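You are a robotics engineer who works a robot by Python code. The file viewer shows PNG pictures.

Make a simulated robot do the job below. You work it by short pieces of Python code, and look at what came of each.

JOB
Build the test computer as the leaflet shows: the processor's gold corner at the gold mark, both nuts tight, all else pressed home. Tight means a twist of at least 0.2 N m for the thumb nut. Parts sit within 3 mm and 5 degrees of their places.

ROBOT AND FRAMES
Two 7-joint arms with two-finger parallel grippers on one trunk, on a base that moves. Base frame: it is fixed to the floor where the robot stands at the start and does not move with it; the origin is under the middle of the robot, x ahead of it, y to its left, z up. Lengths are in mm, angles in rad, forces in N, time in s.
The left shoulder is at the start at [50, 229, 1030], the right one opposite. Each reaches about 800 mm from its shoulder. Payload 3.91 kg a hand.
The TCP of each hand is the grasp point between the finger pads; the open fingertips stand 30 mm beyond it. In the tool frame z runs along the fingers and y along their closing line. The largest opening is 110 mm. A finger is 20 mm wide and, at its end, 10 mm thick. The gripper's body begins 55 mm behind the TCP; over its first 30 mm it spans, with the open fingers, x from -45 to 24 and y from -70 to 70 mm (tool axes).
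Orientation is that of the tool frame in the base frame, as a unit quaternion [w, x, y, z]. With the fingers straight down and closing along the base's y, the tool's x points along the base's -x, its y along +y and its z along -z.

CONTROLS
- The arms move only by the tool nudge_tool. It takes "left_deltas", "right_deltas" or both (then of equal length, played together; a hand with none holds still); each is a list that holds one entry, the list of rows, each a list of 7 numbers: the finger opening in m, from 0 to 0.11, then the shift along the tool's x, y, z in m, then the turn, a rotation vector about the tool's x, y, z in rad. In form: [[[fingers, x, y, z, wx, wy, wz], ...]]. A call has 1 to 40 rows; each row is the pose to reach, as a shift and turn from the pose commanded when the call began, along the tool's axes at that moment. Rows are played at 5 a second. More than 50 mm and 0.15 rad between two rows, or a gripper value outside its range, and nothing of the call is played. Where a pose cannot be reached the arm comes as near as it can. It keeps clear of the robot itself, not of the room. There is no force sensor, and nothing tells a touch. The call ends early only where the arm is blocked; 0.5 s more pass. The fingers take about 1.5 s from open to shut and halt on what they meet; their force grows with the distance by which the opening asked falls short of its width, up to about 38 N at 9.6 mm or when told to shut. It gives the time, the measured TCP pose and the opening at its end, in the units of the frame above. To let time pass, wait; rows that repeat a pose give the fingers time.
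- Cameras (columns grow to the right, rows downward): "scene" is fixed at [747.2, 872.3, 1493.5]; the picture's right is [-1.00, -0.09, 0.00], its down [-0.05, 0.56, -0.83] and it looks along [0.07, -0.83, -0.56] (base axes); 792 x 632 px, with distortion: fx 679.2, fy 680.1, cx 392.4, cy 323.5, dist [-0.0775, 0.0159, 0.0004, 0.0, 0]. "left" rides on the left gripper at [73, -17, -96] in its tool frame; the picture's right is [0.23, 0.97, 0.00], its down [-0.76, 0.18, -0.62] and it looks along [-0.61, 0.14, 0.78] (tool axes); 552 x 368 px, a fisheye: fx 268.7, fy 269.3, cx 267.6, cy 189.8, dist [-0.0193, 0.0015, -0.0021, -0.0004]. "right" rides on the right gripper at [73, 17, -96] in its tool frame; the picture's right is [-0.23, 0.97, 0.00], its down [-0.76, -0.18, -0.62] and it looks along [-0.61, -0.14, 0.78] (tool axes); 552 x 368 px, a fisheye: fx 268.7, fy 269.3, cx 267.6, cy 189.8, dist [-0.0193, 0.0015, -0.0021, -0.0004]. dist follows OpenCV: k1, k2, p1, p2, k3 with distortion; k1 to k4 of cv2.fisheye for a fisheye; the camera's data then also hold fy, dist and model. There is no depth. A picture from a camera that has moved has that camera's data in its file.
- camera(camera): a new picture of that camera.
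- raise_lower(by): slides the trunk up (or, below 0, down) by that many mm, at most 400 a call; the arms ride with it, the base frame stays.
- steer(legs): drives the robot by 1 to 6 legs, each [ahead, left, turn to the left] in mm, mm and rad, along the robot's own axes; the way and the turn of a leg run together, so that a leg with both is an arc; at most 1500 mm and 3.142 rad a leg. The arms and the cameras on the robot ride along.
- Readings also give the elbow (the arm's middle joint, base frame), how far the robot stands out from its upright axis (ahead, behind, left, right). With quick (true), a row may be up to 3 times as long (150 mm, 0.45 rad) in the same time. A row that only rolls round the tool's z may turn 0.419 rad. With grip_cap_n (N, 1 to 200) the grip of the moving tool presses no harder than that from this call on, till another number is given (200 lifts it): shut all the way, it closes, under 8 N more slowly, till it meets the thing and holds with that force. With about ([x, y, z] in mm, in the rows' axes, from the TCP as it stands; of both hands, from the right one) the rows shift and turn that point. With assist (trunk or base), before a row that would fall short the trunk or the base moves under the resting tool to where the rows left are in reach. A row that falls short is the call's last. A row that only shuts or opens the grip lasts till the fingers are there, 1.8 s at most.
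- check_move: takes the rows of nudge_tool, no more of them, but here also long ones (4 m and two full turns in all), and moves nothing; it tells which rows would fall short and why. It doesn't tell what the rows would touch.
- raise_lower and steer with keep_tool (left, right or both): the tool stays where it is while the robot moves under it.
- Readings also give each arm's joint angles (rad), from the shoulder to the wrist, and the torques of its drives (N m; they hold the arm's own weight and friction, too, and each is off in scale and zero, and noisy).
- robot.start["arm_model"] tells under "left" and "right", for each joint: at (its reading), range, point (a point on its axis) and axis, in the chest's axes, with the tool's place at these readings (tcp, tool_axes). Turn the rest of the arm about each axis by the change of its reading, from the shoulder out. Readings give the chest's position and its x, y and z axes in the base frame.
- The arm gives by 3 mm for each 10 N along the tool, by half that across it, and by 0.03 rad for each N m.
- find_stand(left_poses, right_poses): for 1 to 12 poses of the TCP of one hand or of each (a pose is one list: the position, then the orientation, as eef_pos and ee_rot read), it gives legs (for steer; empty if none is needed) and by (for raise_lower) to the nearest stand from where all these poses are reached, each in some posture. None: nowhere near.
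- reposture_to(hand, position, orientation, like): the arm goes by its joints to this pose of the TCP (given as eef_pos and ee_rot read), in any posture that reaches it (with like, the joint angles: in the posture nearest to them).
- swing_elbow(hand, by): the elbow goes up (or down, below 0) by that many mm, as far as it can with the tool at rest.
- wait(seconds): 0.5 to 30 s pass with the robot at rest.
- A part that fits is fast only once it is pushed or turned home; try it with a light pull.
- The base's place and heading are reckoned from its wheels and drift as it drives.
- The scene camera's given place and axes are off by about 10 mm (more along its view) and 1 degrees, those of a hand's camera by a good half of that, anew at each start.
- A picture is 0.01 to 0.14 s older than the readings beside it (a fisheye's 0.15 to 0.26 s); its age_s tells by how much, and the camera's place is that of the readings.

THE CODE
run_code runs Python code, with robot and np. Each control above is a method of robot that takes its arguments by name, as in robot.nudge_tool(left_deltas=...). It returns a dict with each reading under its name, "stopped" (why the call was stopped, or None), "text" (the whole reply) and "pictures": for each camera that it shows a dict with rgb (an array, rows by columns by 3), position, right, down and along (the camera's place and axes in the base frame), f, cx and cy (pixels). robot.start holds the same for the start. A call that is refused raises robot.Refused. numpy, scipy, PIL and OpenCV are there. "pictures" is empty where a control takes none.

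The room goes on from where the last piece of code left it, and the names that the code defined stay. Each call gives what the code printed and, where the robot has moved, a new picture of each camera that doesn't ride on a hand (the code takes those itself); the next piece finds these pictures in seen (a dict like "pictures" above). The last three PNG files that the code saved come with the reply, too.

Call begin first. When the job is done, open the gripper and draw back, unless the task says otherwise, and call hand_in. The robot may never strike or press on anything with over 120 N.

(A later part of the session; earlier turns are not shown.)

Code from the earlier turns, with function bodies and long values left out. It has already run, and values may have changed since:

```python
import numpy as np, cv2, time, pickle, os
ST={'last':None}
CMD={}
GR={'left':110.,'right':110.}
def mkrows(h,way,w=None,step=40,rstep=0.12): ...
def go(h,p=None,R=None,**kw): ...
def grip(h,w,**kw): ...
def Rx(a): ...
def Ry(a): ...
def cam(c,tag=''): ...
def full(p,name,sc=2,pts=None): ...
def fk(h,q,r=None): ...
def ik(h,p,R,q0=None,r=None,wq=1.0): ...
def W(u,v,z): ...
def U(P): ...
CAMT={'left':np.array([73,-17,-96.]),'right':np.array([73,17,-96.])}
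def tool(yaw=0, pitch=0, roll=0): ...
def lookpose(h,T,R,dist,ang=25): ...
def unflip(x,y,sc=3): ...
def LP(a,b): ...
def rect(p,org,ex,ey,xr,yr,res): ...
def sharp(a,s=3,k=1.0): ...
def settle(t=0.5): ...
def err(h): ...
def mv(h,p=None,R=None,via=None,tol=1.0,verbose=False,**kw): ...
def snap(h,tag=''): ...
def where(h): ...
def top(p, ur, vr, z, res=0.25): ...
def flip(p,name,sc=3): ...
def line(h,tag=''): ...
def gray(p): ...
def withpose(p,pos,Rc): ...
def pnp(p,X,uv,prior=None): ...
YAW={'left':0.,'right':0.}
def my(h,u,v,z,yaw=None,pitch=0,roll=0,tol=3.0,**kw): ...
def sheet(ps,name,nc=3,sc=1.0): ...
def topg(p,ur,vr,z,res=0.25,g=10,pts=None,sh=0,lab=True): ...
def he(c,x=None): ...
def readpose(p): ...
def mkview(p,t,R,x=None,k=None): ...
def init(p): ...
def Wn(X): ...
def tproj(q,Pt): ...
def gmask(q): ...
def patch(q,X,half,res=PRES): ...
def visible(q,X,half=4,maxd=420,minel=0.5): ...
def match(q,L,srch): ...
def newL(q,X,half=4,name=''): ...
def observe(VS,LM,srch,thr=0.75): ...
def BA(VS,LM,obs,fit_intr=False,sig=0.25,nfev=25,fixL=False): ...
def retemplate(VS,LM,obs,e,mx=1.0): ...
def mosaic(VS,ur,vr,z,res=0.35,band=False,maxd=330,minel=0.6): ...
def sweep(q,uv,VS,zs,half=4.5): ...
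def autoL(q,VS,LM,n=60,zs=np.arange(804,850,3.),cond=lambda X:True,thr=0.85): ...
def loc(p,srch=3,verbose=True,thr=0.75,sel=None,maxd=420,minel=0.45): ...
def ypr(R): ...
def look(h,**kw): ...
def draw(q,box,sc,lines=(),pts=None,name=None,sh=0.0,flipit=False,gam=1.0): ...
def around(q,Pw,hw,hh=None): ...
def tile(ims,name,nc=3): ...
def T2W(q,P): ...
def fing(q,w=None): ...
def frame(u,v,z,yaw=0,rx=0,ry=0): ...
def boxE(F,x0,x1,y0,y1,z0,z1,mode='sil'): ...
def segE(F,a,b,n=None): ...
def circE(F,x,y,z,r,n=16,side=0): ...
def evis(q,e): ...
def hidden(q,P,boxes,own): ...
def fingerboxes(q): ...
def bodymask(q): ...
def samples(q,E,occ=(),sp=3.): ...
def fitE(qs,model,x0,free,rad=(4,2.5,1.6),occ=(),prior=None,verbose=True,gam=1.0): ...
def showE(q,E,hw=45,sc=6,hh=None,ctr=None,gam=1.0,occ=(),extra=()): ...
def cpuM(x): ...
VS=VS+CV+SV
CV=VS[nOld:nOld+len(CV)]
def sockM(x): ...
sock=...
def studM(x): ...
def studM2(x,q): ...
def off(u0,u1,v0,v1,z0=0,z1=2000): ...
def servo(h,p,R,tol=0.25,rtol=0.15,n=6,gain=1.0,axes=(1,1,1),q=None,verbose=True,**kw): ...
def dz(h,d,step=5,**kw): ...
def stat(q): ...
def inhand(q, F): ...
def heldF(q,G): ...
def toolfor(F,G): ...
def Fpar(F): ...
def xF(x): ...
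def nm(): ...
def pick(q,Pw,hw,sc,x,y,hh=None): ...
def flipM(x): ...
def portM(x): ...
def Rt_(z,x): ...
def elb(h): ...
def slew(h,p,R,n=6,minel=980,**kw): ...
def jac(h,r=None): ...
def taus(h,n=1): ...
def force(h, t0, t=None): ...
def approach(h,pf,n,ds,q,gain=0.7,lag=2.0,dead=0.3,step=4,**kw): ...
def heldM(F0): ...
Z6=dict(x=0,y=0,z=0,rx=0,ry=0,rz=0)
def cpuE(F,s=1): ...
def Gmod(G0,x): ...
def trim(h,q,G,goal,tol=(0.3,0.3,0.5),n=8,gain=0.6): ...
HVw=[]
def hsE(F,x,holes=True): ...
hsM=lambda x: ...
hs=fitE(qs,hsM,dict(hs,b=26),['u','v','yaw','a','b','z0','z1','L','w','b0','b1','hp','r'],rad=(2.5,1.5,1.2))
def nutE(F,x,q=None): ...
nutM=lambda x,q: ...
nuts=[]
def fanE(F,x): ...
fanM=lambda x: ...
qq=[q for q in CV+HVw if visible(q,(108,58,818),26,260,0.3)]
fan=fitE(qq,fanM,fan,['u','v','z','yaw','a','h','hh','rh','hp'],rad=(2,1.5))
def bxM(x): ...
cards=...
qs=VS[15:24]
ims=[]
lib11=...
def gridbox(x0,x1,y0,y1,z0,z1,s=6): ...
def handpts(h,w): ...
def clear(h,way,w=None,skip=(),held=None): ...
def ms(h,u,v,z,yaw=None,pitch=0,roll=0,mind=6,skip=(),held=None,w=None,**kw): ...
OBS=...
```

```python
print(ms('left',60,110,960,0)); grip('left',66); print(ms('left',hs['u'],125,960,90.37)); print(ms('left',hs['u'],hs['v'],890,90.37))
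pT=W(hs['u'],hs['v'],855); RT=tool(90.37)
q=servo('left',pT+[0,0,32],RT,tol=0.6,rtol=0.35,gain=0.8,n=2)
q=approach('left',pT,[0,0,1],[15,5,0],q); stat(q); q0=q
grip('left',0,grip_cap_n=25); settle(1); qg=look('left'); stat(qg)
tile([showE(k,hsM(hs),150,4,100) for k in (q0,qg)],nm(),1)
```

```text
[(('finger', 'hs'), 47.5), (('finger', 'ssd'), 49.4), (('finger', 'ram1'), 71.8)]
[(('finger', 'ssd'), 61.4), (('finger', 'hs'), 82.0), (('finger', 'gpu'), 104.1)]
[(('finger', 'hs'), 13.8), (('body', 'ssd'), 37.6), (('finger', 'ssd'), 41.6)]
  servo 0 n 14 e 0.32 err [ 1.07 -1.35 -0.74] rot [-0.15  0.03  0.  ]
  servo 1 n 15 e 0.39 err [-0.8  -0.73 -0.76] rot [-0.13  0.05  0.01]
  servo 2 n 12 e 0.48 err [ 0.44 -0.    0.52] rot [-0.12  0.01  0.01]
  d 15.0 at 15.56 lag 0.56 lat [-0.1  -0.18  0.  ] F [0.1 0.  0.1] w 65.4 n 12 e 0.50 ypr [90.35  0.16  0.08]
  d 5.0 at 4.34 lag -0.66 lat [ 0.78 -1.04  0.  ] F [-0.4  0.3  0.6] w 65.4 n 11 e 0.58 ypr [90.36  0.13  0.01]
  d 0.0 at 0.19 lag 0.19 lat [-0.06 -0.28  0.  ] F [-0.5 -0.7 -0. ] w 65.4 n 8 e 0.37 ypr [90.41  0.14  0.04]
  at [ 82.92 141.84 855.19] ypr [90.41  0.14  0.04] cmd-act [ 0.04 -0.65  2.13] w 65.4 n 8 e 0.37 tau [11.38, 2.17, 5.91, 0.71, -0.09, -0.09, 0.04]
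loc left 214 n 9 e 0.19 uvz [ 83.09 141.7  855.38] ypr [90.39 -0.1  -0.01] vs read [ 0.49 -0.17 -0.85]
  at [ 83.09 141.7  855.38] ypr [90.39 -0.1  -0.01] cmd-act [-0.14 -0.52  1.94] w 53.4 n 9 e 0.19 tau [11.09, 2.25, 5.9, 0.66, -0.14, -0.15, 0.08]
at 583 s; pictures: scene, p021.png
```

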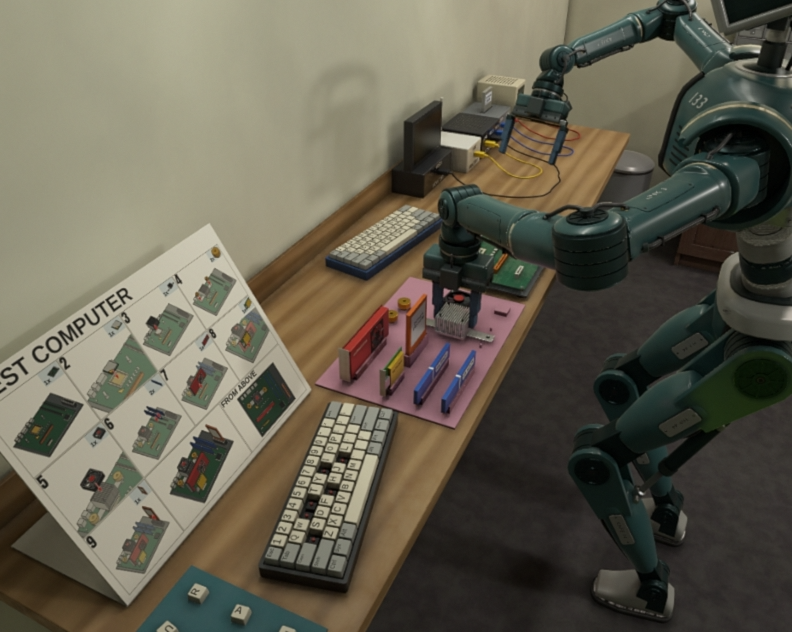

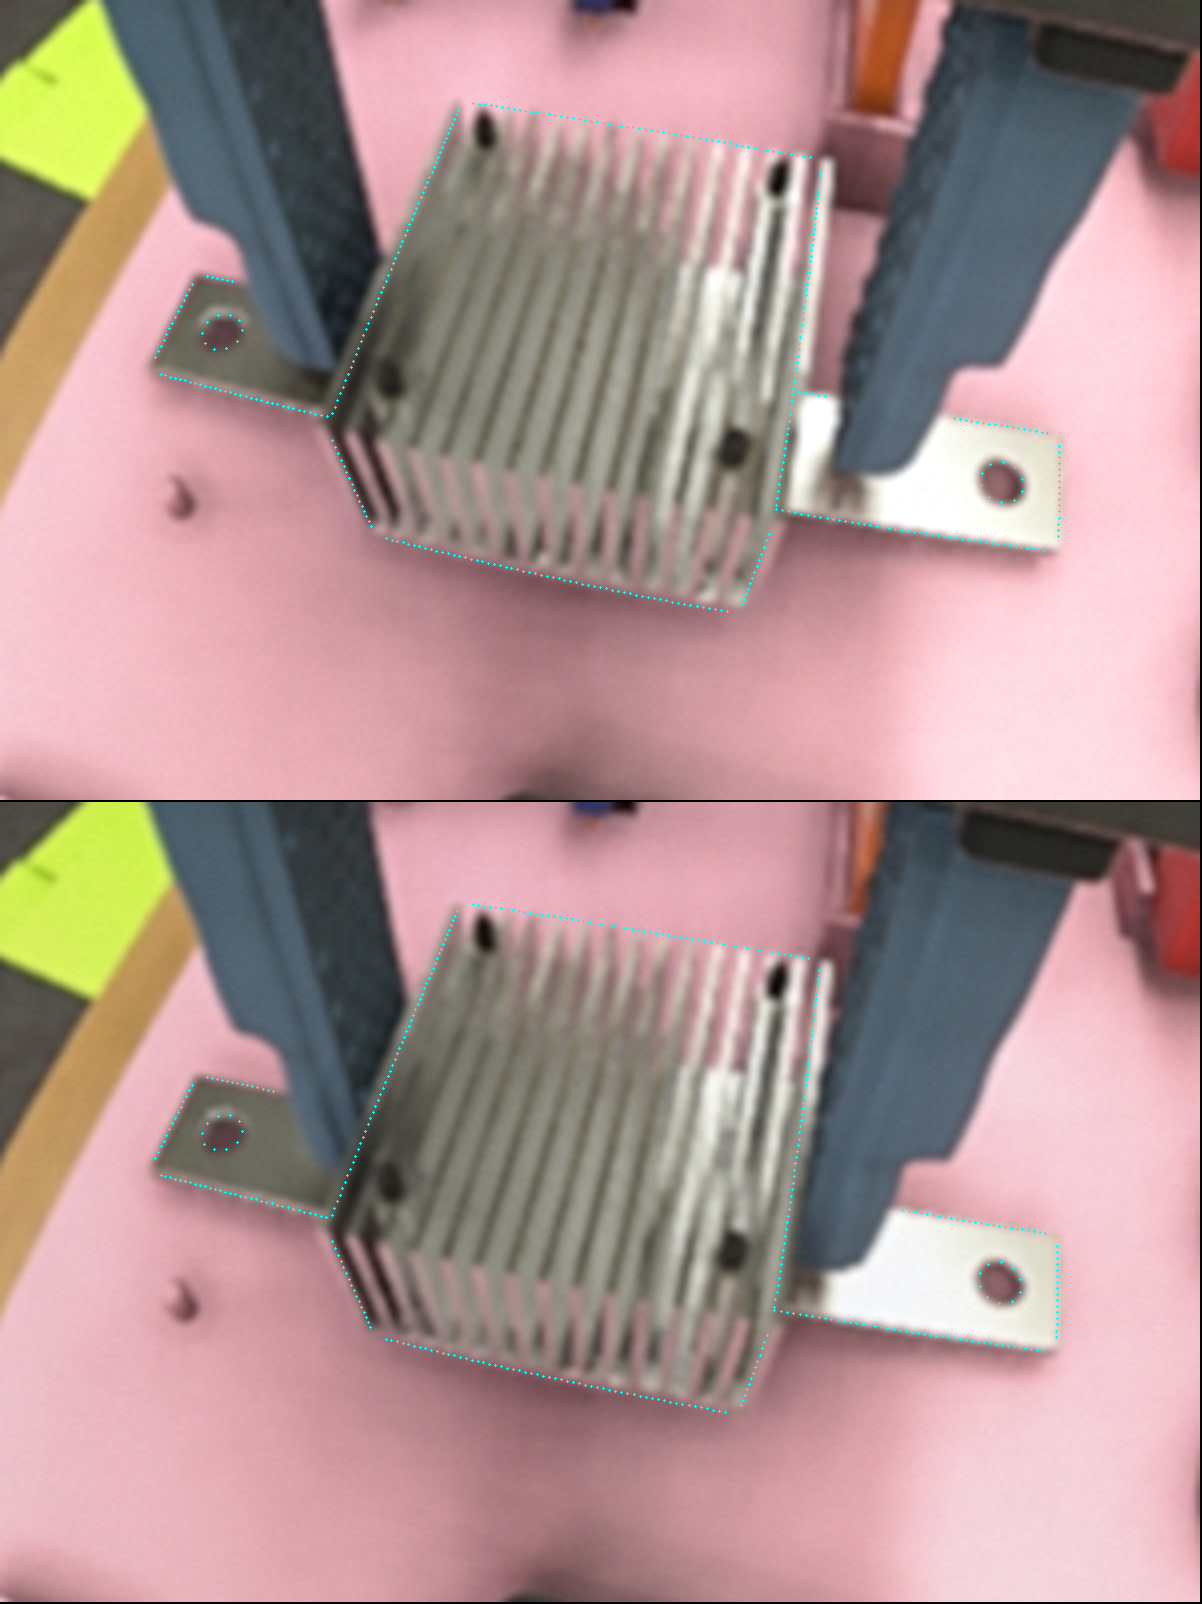

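```python
hs['a']=27
G=inhand(qg,xF(hs)); print(G[0]); off(5,160,128,156); off(52,114,112,172)
dz('left',10,step=3); q=look('left'); dz('left',55,step=10); q1=look('left'); assert q1['w']>50
held=np.concatenate([gridbox(-27,27,-27,27,0,43),gridbox(-72,72,-10,10,2,5)])@G[1].T+G[0]
OBS.pop('hs')
print(ms('left',100,30,920,90.37,held=held,step=15)); print(ms('left',sock['u'],sock['v'],920,0.25,held=held,step=15,rstep=0.06))
q=look('left'); assert q['w']>50
def barE(F):
    E=hsE(F,hs)
    for e_ in E[:12]: e_['skip']=True
    return E
xg=fitE([q1,q],lambda x,k: barE(heldF(k,Gmod(G,x))),Z6,['x','y','rz'],rad=(2,1.5))
G2=Gmod(G,xg); print(G2[0])
tile([showE(k,hsE(heldF(k,G2),hs),150,4,100) for k in (q1,q)],nm(),1)
```

```text
[-0.51  0.13 50.38]
loc left 215 n 6 e 0.16 uvz [ 82.97 141.7  865.31] ypr [90.34 -0.07 -0.03] vs read [ 0.11 -0.49 -0.84]
loc left 216 n 6 e 0.41 uvz [ 83.28 142.99 921.28] ypr [90.4  -0.09 -0.05] vs read [ 0.06 -0.11  0.4 ]
[(('held', 'ssd'), 25.3), (('finger', 'ssd'), 42.6), (('held', 'fan'), 49.6)]
[(('held', 'studL'), 23.6), (('held', 'studR'), 25.6), (('held', 'ports'), 36.6)]
loc left 217 n 44 e 0.17 uvz [ 144.81 -111.73  920.18] ypr [ 0.07  0.31 -0.1 ] vs read [0.48 0.98 1.03]
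fit n 181 med 0.38 x=-0.21(0.06) y=-0.15(0.12) rz=-0.07(0.06)
[-0.71 -0.02 50.38]
at 597 s; pictures: scene, p022.png
```

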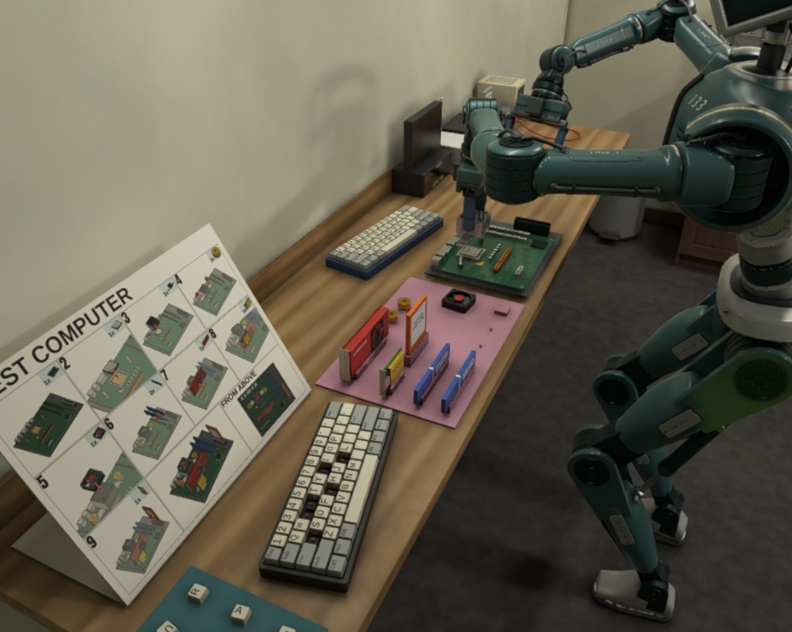

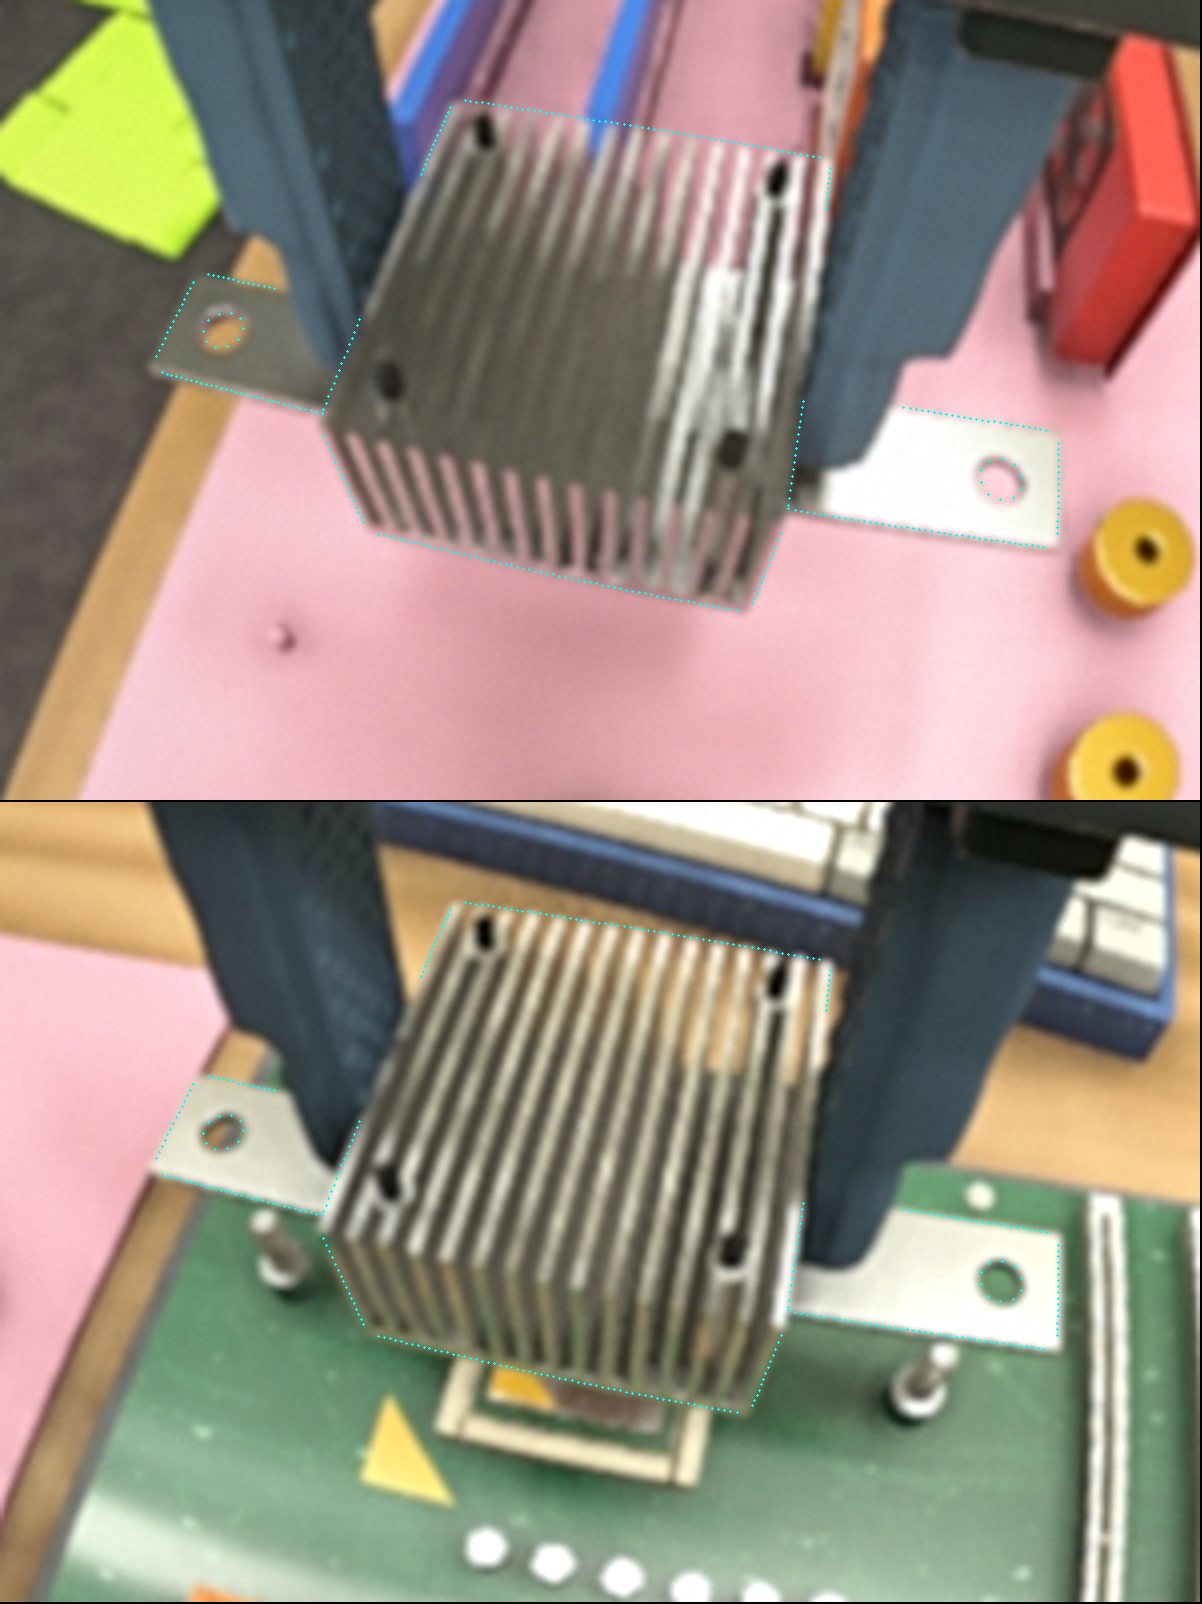

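```python
G=(np.array([-0.55,0,50.38]),G2[1])
Fg=frame(sock['u'],sock['v'],827,0.26-90); pT,RT=toolfor(Fg,G); print(U(pT),ypr(RT))
go('left',CMD['left'][0]+(pT+[0,0,25]-q['t']),RT,step=6)
q=servo('left',pT+[0,0,22],RT,tol=0.45,rtol=0.3,gain=0.8,n=4)
q=approach('left',pT,[0,0,1],[19,17,15,12,8,4,1,-1.5,-3.5],q,lag=2.6,dead=0.25)
print(Fpar(heldF(q,G)))
tile([showE(q,hsE(heldF(q,G),hs),150,5,100)],nm(),1)
```

```text
[ 145.25 -111.34  877.38] [ 0.21 -0.1  -0.01]
  servo 0 n 39 e 0.18 err [-0.5  -1.76 -1.95] rot [0.07 0.43 0.13]
  servo 1 n 39 e 0.17 err [-0.76  0.24 -1.04] rot [-0.18 -0.37  0.1 ]
  servo 2 n 40 e 0.22 err [ 0.39  0.41 -0.28] rot [ 0.3  -0.13  0.12]
  d 19.0 at 19.33 lag 0.33 lat [0.17 1.12 0.  ] F [-0.4 -0.1 -0. ] w 53.4 n 39 e 0.19 ypr [ 0.09 -0.2  -0.3 ]
  d 17.0 at 17.34 lag 0.34 lat [-0.46 -0.04  0.  ] F [-1.   1.3 -0.2] w 53.4 n 40 e 0.22 ypr [ 0.08 -0.23 -0.3 ]
  d 15.0 at 16.49 lag 1.49 lat [-0.41  0.14  0.  ] F [-1.2 -0.1  0.5] w 53.4 n 39 e 0.21 ypr [ 0.09 -0.23 -0.3 ]
  d 12.0 at 12.56 lag 0.56 lat [-0.4   0.01  0.  ] F [-0.9  0.8  0.5] w 53.4 n 37 e 0.19 ypr [ 0.09 -0.23 -0.3 ]
  d 8.0 at 8.27 lag 0.27 lat [ 1.03 -0.51  0.  ] F [-1.6  1.5 -0.4] w 53.4 n 35 e 0.20 ypr [ 0.12 -0.33 -0.3 ]
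  d 4.0 at 4.20 lag 0.20 lat [0.95 0.01 0.  ] F [-1.5  0.5 -0.2] w 53.4 n 34 e 0.21 ypr [ 0.11 -0.26 -0.25]
  d 1.0 at 1.79 lag 0.79 lat [-0.69 -0.72  0.  ] F [-1.2  0.6  0. ] w 53.4 n 34 e 0.20 ypr [ 0.11 -0.3  -0.28]
  d -1.5 at 0.39 lag 1.89 lat [ 0.86 -0.82  0.  ] F [-0.7  0.1 -1.4] w 53.4 n 33 e 0.20 ypr [ 0.09 -0.25 -0.24]
  d -3.5 at 0.46 lag 3.96 lat [ 0.24 -0.64  0.  ] F [-1.9  1.6 -6.1] w 53.4 n 34 e 0.21 ypr [ 0.06 -0.18 -0.31]
  contact
{'u': np.float64(145.8862138297038), 'v': np.float64(-112.24175627556555), 'z': np.float64(827.4552808871254), 'yaw': np.float64(-89.88557421033885), 'ry': np.float64(-0.2913330546516094), 'rx': np.float64(-0.07635025045402144)}
at 610 s; pictures: scene, p023.png
```

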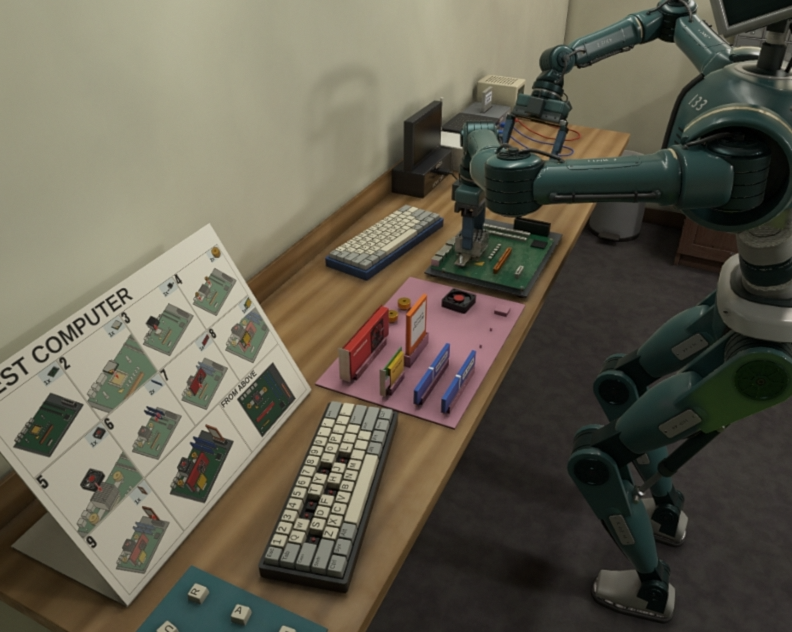

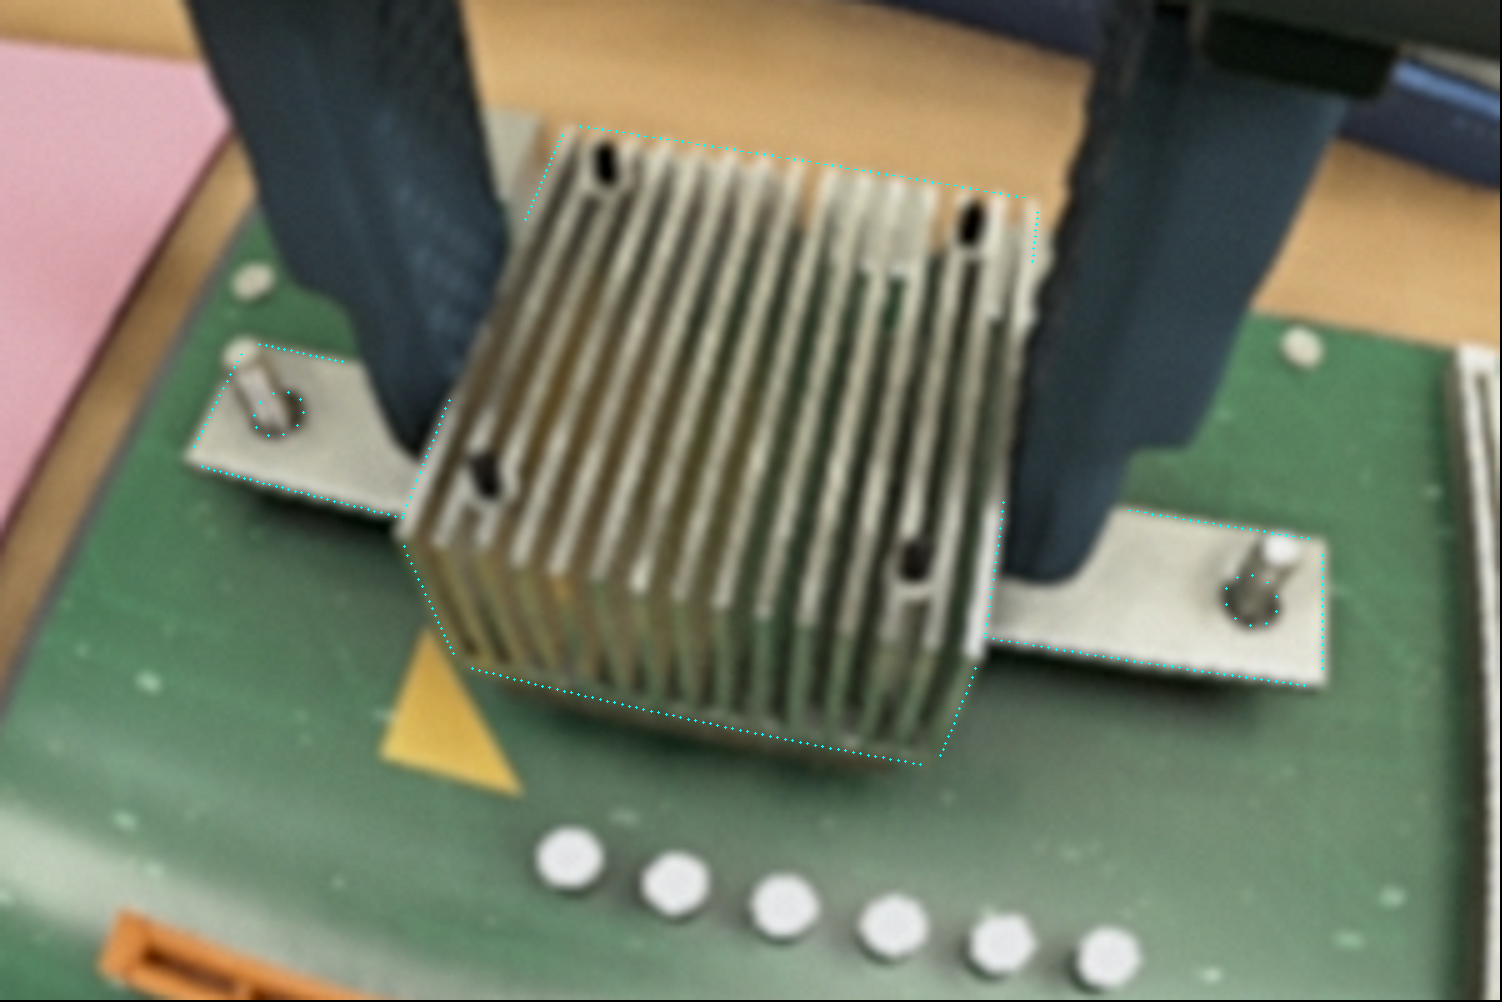

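```python
dz('left',5); q=look('left',verbose=False)
q=trim('left',q,G,(sock['u'],sock['v'],828.3),tol=(0.4,0.4,0.7),n=5)
q=approach('left',pT,[0,0,1],[0,-2,-4,-6],q,lag=8,dead=2); print(Fpar(heldF(q,G))); hsF=heldF(q,G)
dz('left',6); grip('left',64,grip_cap_n=200); dz('left',40,step=10); q=look('left')
hs2=fitE([q],hsM,dict(hs,**Fpar(hsF)),['u','v','yaw'],rad=(2,1.5))
OBS['hs']=(118,173,-139,-84,800,870); OBS['bar']=(135,156,-184,-39,800,833)
off(112,178,-186,-38)
tile([showE(q,hsM(hs2),150,5,100)],nm(),1)
```

```text
trim 0 [ 0.84 -0.99 -0.13] w 53.4 n 35
  trim 1 [ 0.16 -0.07 -0.55] w 53.4 n 35
  d 0.0 at 0.43 lag 0.43 lat [-0.74  0.01  0.  ] F [ 0.2 -1.6 -1.4] w 53.4 n 34 e 0.21 ypr [ 0.1  -0.23 -0.25]
  d -2.0 at 0.41 lag 2.41 lat [-0.74 -0.06  0.  ] F [ 1.4 -1.4 -6.2] w 53.4 n 34 e 0.21 ypr [ 0.09 -0.23 -0.15]
  d -4.0 at 0.36 lag 4.36 lat [-0.76 -0.16  0.  ] F [  2.   -2.1 -10.1] w 53.4 n 34 e 0.21 ypr [ 0.09 -0.2  -0.04]
  d -6.0 at 0.35 lag 6.35 lat [-0.76 -0.16  0.  ] F [  1.8  -1.6 -12.4] w 53.4 n 35 e 0.21 ypr [ 0.09 -0.19 -0.04]
{'u': np.float64(144.8696521700774), 'v': np.float64(-111.52623282466564), 'z': np.float64(827.354083312149), 'yaw': np.float64(-89.85515058108841), 'ry': np.float64(-0.024837113969734675), 'rx': np.float64(-0.09453041130136045)}
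loc left 236 n 44 e 0.19 uvz [ 143.69 -112.62  918.25] ypr [ 0.1  -0.18 -0.24] vs read [-0.13 -0.03  0.16]
fit n 187 med 0.31 u=144.85(0.07) v=-111.65(0.11) yaw=-89.87(0.08)
at 619 s; pictures: scene, p024.png
```

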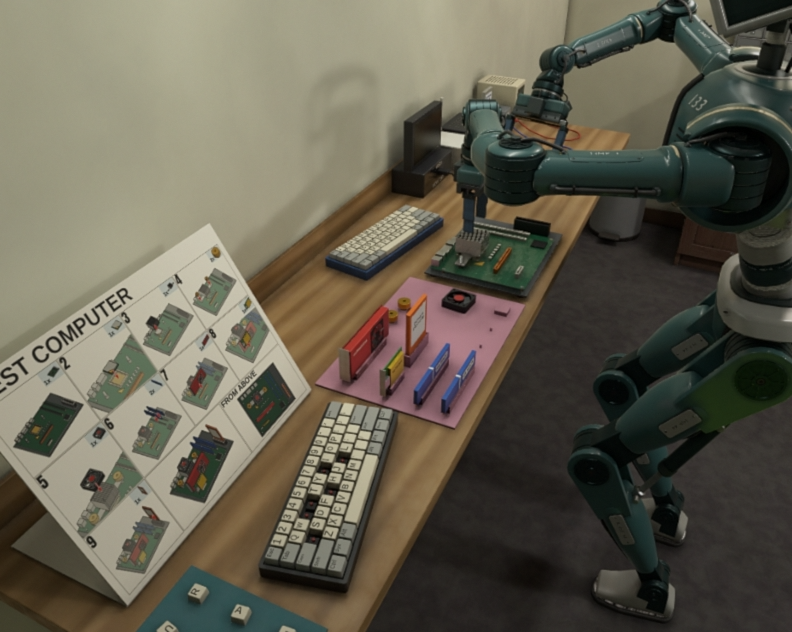

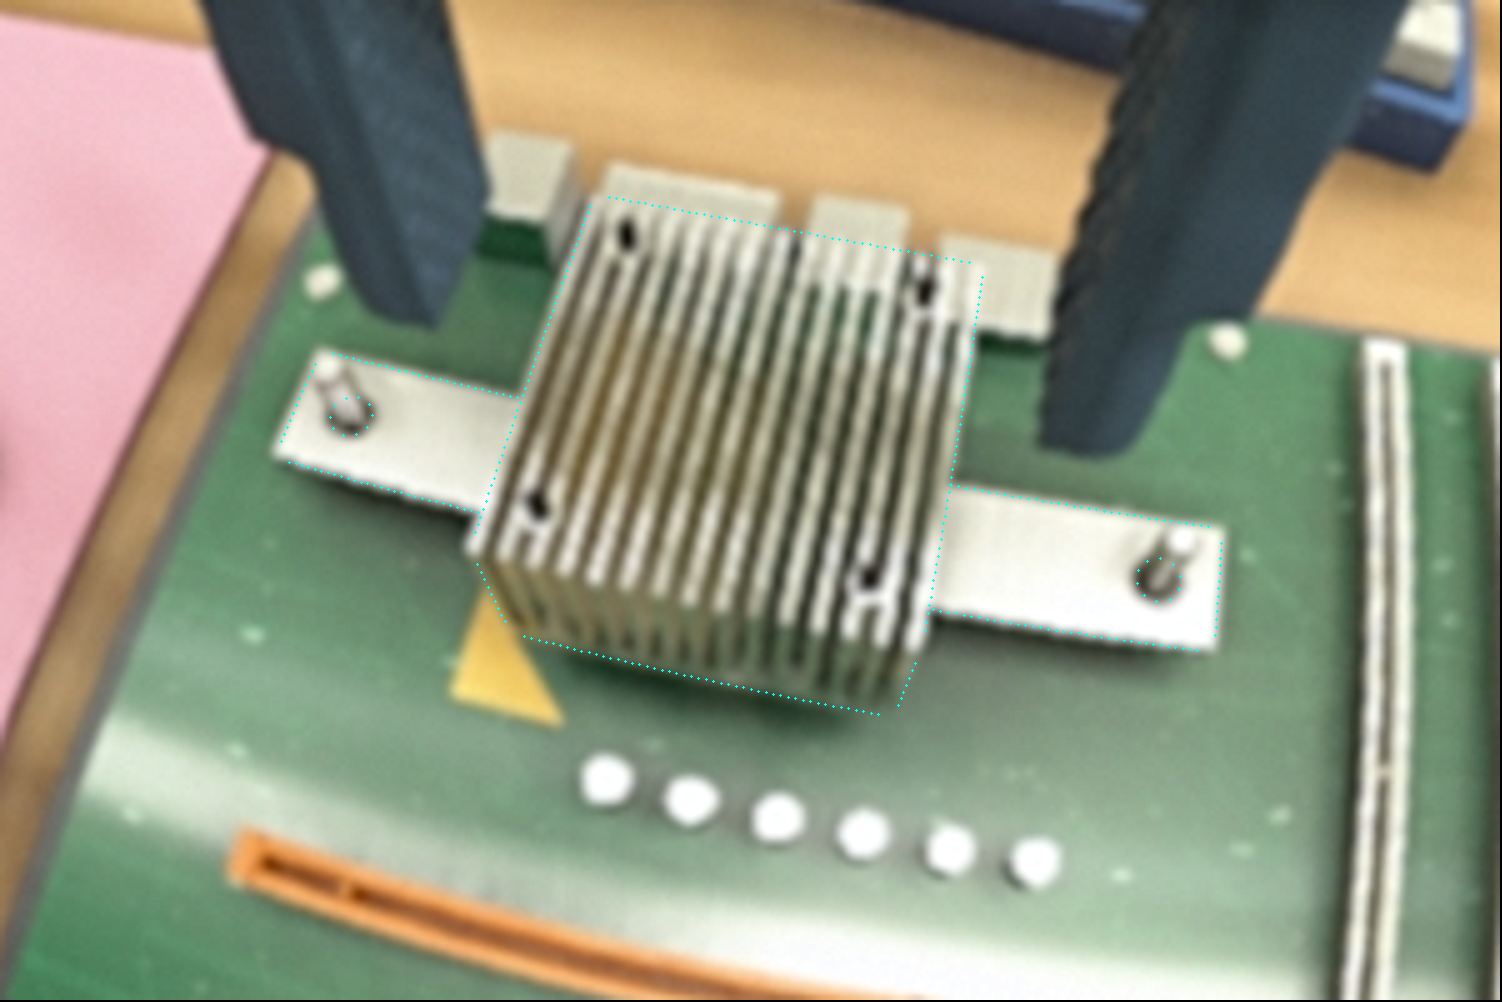

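```python
def picknut(n_,name,yaw):
    print(ms('left',170,40,935,yaw)); grip('left',36,grip_cap_n=200); print(ms('left',n_['u'],n_['v'],935,yaw)); print(ms('left',n_['u'],n_['v'],865,yaw))
    pT=W(n_['u'],n_['v'],841.3); RT=tool(yaw)
    q=servo('left',pT+[0,0,20],RT,tol=0.6,rtol=0.35,gain=0.8,n=2)
    print(clear('left',[(pT,RT)],skip=(name,)))
    q=approach('left',pT,[0,0,1],[8,2,0],q); stat(q); return q
q0=picknut(nuts[0],'nut1',90)
n1=fitE([q0],nutM,nuts[0],['u','v'],rad=(2,1.5))
tile([showE(q0,nutE(xF(nuts[0]),nuts[0],q0),60,7,extra=fing(q0))],nm(),1)
```

```text
[(('finger', 'hs'), 17.6), (('finger', 'studL'), 42.5), (('finger', 'studR'), 43.6)]
[(('finger', 'kbd'), 70.9), (('finger', 'ssd'), 81.4), (('finger', 'nut1'), 83.0)]
[(('finger', 'nut1'), 14.0), (('finger', 'nut2'), 29.0), (('finger', 'desk'), 30.0)]
  servo 0 n 8 e 0.10 err [-0.8  -0.63 -3.53] rot [-0.16 -0.05 -0.07]
  servo 1 n 9 e 0.17 err [ 0.54  0.09 -1.13] rot [-0.15 -0.05 -0.08]
  servo 2 n 10 e 0.17 err [ 0.52  0.05 -1.17] rot [-0.16 -0.05 -0.08]
[(('finger', 'desk'), 6.3), (('finger', 'nut2'), 26.0), (('body', 'ssd'), 26.8)]
  d 8.0 at 7.43 lag -0.57 lat [0.27 1.06 0.  ] F [ 0.5 -0.4 -0.5] w 35.6 n 7 e 0.10 ypr [90.17  0.15  0.19]
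  d 2.0 at 1.95 lag -0.05 lat [-0.15 -0.42  0.  ] F [-0.   0.2 -0.4] w 35.6 n 7 e 0.07 ypr [90.08  0.14  0.1 ]
  d 0.0 at -1.08 lag -1.08 lat [0.28 0.7  0.  ] F [ 0.   0.9 -0.3] w 35.6 n 7 e 0.12 ypr [90.03  0.16  0.1 ]
  at [194.04 114.79 840.22] ypr [90.03  0.16  0.1 ] cmd-act [-0.13 -1.58 -0.11] w 35.6 n 7 e 0.12 tau [15.14, 2.13, 6.2, -0.25, -0.12, -0.02, 0.09]
fit n 30 med 0.51 u=193.78(0.18) v=114.30(0.21)
at 634 s; pictures: scene, p025.png
```

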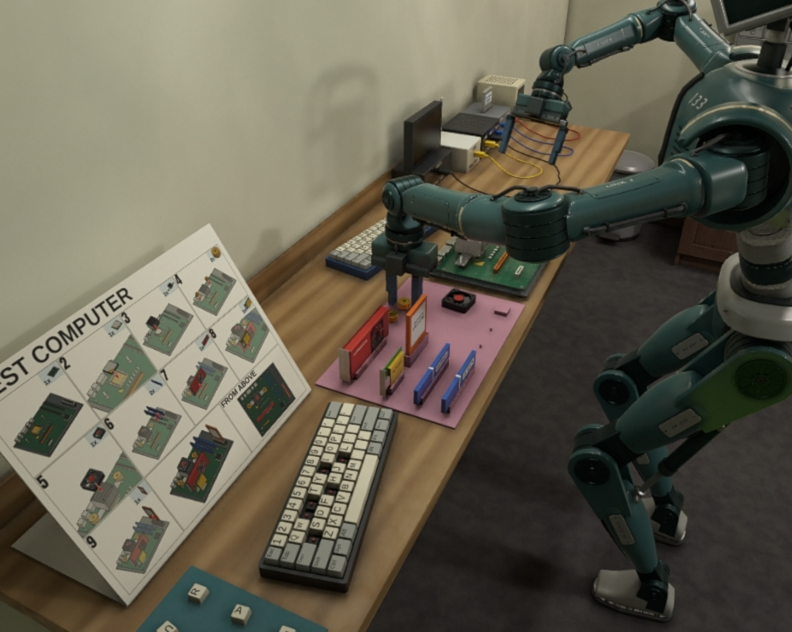

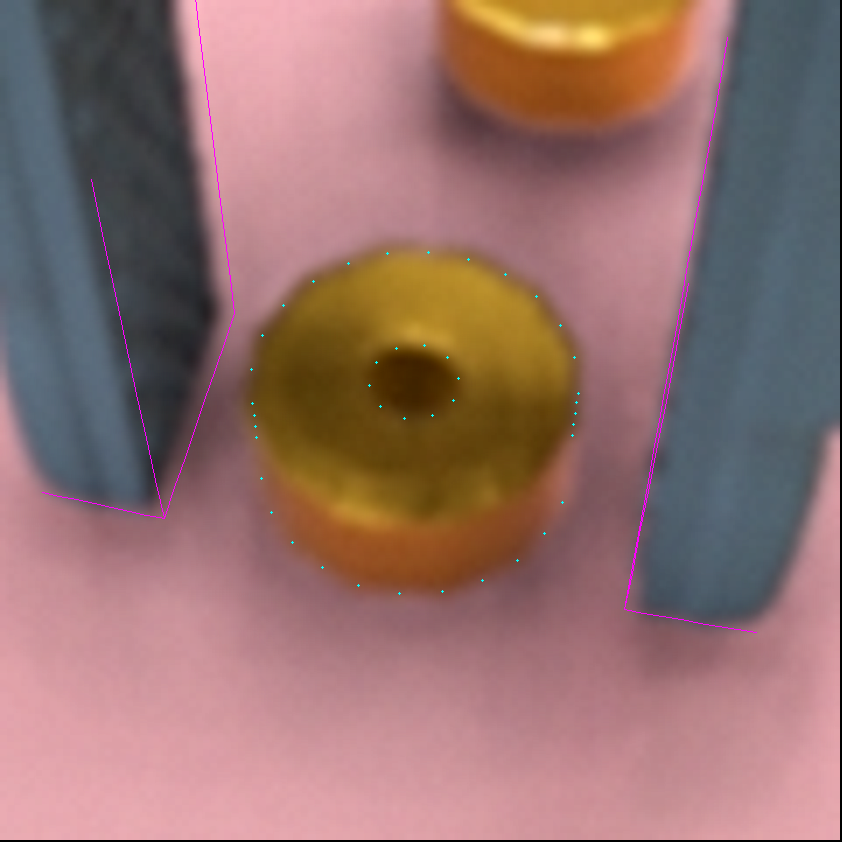

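```python
def grabnut(n_,name,q0):
    grip('left',0,grip_cap_n=15); settle(1.2); qg=look('left'); stat(qg)
    G=inhand(q0,xF(n_)); G=(np.array([G[0][0],0,G[0][2]]),G[1]); OBS.pop(name); off(n_['u']-22,n_['u']+22,n_['v']-22,n_['v']+22)
    dz('left',10,step=3); dz('left',85,step=12); q1=look('left'); assert q1['w']>20
    return G,qg,q1
G,qg,q1=grabnut(nuts[0],'nut1',q0)
heldn=gridbox(-12,12,-12,12,18,36)
SL=(145.45,-49.4); SR=(146.0,-173.3)
print(ms('left',160,-20,930,180,held=heldn,step=15)); print(ms('left',SL[0],SL[1],895,275,held=heldn,step=12))
q=look('left'); where('left')
nm_=lambda x,k: (lambda E:E[:48]+E[58:])(nutE(heldF(k,Gmod(G,x)),nuts[0],k))
for k in (qg,q1,q): fitE([k],nm_,Z6,['x','y'],rad=(2,1.5))
print(G[0])
tile([showE(k,nutE(heldF(k,G),nuts[0],k),45,7) for k in (qg,q1,q)],nm(),3)
```

```text
loc left 243 n 6 e 0.73 uvz [194.43 115.04 840.85] ypr [90.14  0.17  0.09] vs read [ 0.04  0.43 -0.27]
  at [194.43 115.04 840.85] ypr [90.14  0.17  0.09] cmd-act [-0.52 -1.83 -0.74] w 24.1 n 6 e 0.73 tau [14.82, 1.4, 6.08, 0.3, -0.07, -0.05, 0.05]
loc left 244 n 9 e 0.38 uvz [194.65 113.55 936.83] ypr [90.18  0.14  0.12] vs read [ 0.4  -0.39 -0.49]
[(('held', 'studL'), 49.5), (('finger', 'hs'), 51.6), (('finger', 'studL'), 54.0)]
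[(('held', 'studL'), 13.0), (('finger', 'studL'), 20.0), (('held', 'hs'), 21.6)]
loc left 245 n 40 e 0.17 uvz [144.62 -50.23 893.21] ypr [-85.06   0.2    0.09] vs read [ 0.37 -0.81 -0.38]
left uvz [144.31 -50.65 894.  ] err [1.14 1.25 1.  ] rerr [0.22 0.13 0.11] w 24.1 q [1.449, 0.569, -1.571, 1.62, -1.677, 1.508, 2.709] tau [14.97, 0.26, 6.31, 0.36, -0.13, -0.05, 0.01]
fit n 22 med 0.54 x=0.00(0.24) y=-0.08(0.25)
fit n 21 med 0.24 x=0.17(0.16) y=0.20(0.20)
fit n 21 med 0.19 x=0.14(0.14) y=0.06(0.18)
[ 0.8   0.   35.22]
at 649 s; pictures: scene, p026.png
```

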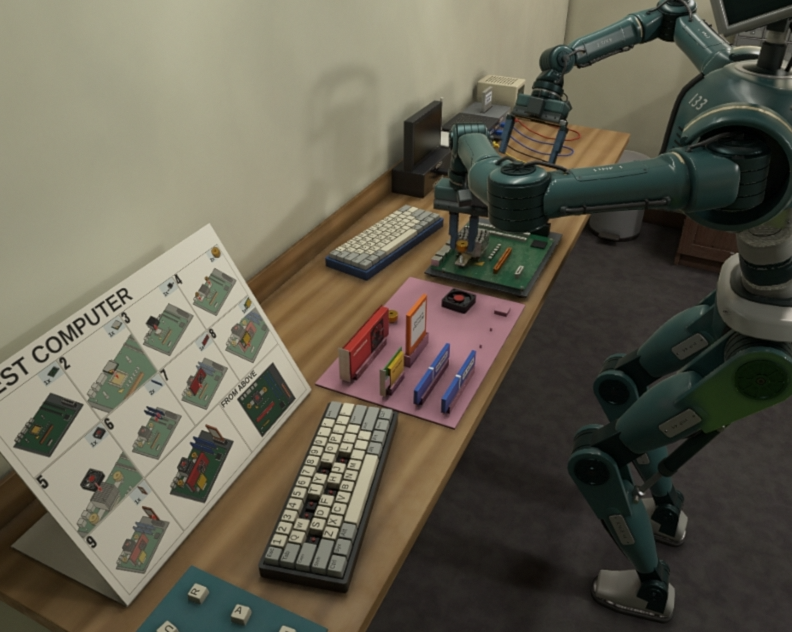

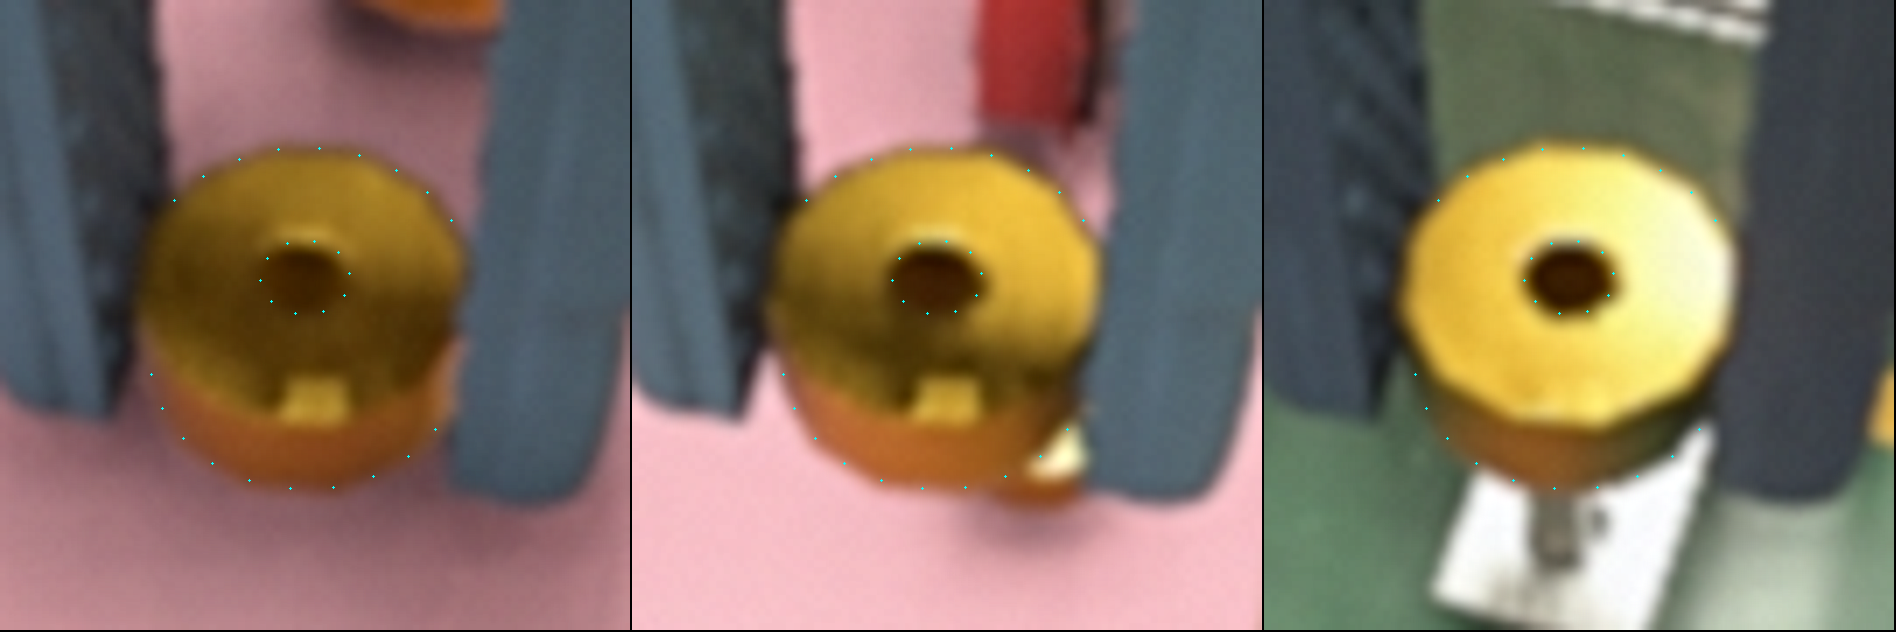

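```python
G=(np.array([0.85,0,35.22]),G[1])
def nutgoal(S,yaw,G,z=832.7):
    R=tool(yaw); return W(S[0],S[1],z)-R@G[0],R
pT,RT=nutgoal(SL,275,G); print(U(pT))
q=servo('left',pT+[0,0,18],RT,tol=0.4,rtol=0.3,gain=0.8,n=5)
q=approach('left',pT,[0,0,1],[15,13,11.5,10,8.5,7,5.5,4,2.5,1,-0.5,-2],q,lag=2.2,dead=0.25)
tile([showE(q,nutE(heldF(q,G),nuts[0],q),70,7)],nm(),1)
```

```text
[145.52 -50.25 867.92]
  servo 0 n 40 e 0.17 err [ 0.99  0.12 -7.14] rot [0.18 0.1  0.15]
  servo 1 n 36 e 0.13 err [ 0.16 -0.24 -1.9 ] rot [0.17 0.11 0.15]
  servo 2 n 36 e 0.16 err [ 0.09  0.03 -0.72] rot [-0.27 -0.06  0.13]
  servo 3 n 36 e 0.14 err [ 0.07 -0.01 -0.76] rot [-0.26 -0.07  0.13]
  servo 4 n 38 e 0.18 err [-0.24  0.53  0.07] rot [ 0.37 -0.11 -0.17]
  servo 5 n 34 e 0.18 err [ 0.02  0.08 -0.88] rot [-0.17 -0.3  -0.16]
  d 15.0 at 14.38 lag -0.62 lat [ 0.02 -0.12  0.  ] F [ 0.7  0.6 -0.2] w 24.1 n 37 e 0.18 ypr [-84.86  -0.2   -0.29]
  d 13.0 at 12.14 lag -0.86 lat [-0.51 -0.32  0.  ] F [-1.4  0.9 -0.6] w 24.1 n 37 e 0.17 ypr [-84.84  -0.21  -0.23]
  d 11.5 at 9.86 lag -1.64 lat [0.4 0.2 0. ] F [-0.1  0.4  0.4] w 24.1 n 34 e 0.15 ypr [-84.86  -0.2   -0.35]
  d 10.0 at 8.89 lag -1.11 lat [ 0.19 -0.88  0.  ] F [ 0.1  1.2 -0.2] w 24.1 n 33 e 0.16 ypr [-84.88  -0.22  -0.34]
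  d 8.5 at 8.64 lag 0.14 lat [-0.25  0.07  0.  ] F [ 1.  -0.5 -0.2] w 24.1 n 34 e 0.24 ypr [-84.84  -0.23  -0.33]
  d 7.0 at 6.36 lag -0.64 lat [-0.29  0.02  0.  ] F [-0.8  0.6 -0.3] w 24.1 n 34 e 0.17 ypr [-84.87  -0.19  -0.34]
  d 5.5 at 5.23 lag -0.27 lat [0.46 0.31 0.  ] F [-0.1  1.4  0.6] w 24.1 n 34 e 0.15 ypr [-84.86  -0.11  -0.35]
  d 4.0 at 4.23 lag 0.23 lat [0.16 0.1  0.  ] F [ 0.2  1.9 -0.6] w 24.1 n 32 e 0.16 ypr [-84.88  -0.14  -0.36]
  d 2.5 at 4.22 lag 1.72 lat [0.18 0.09 0.  ] F [ 2.3  0.5 -4.6] w 24.1 n 32 e 0.12 ypr [-84.87  -0.14  -0.37]
  d 1.0 at 4.16 lag 3.16 lat [0.15 0.09 0.  ] F [ 3.   0.5 -6.4] w 24.1 n 32 e 0.16 ypr [-84.85  -0.11  -0.35]
  contact
at 664 s; pictures: scene, p027.png
```

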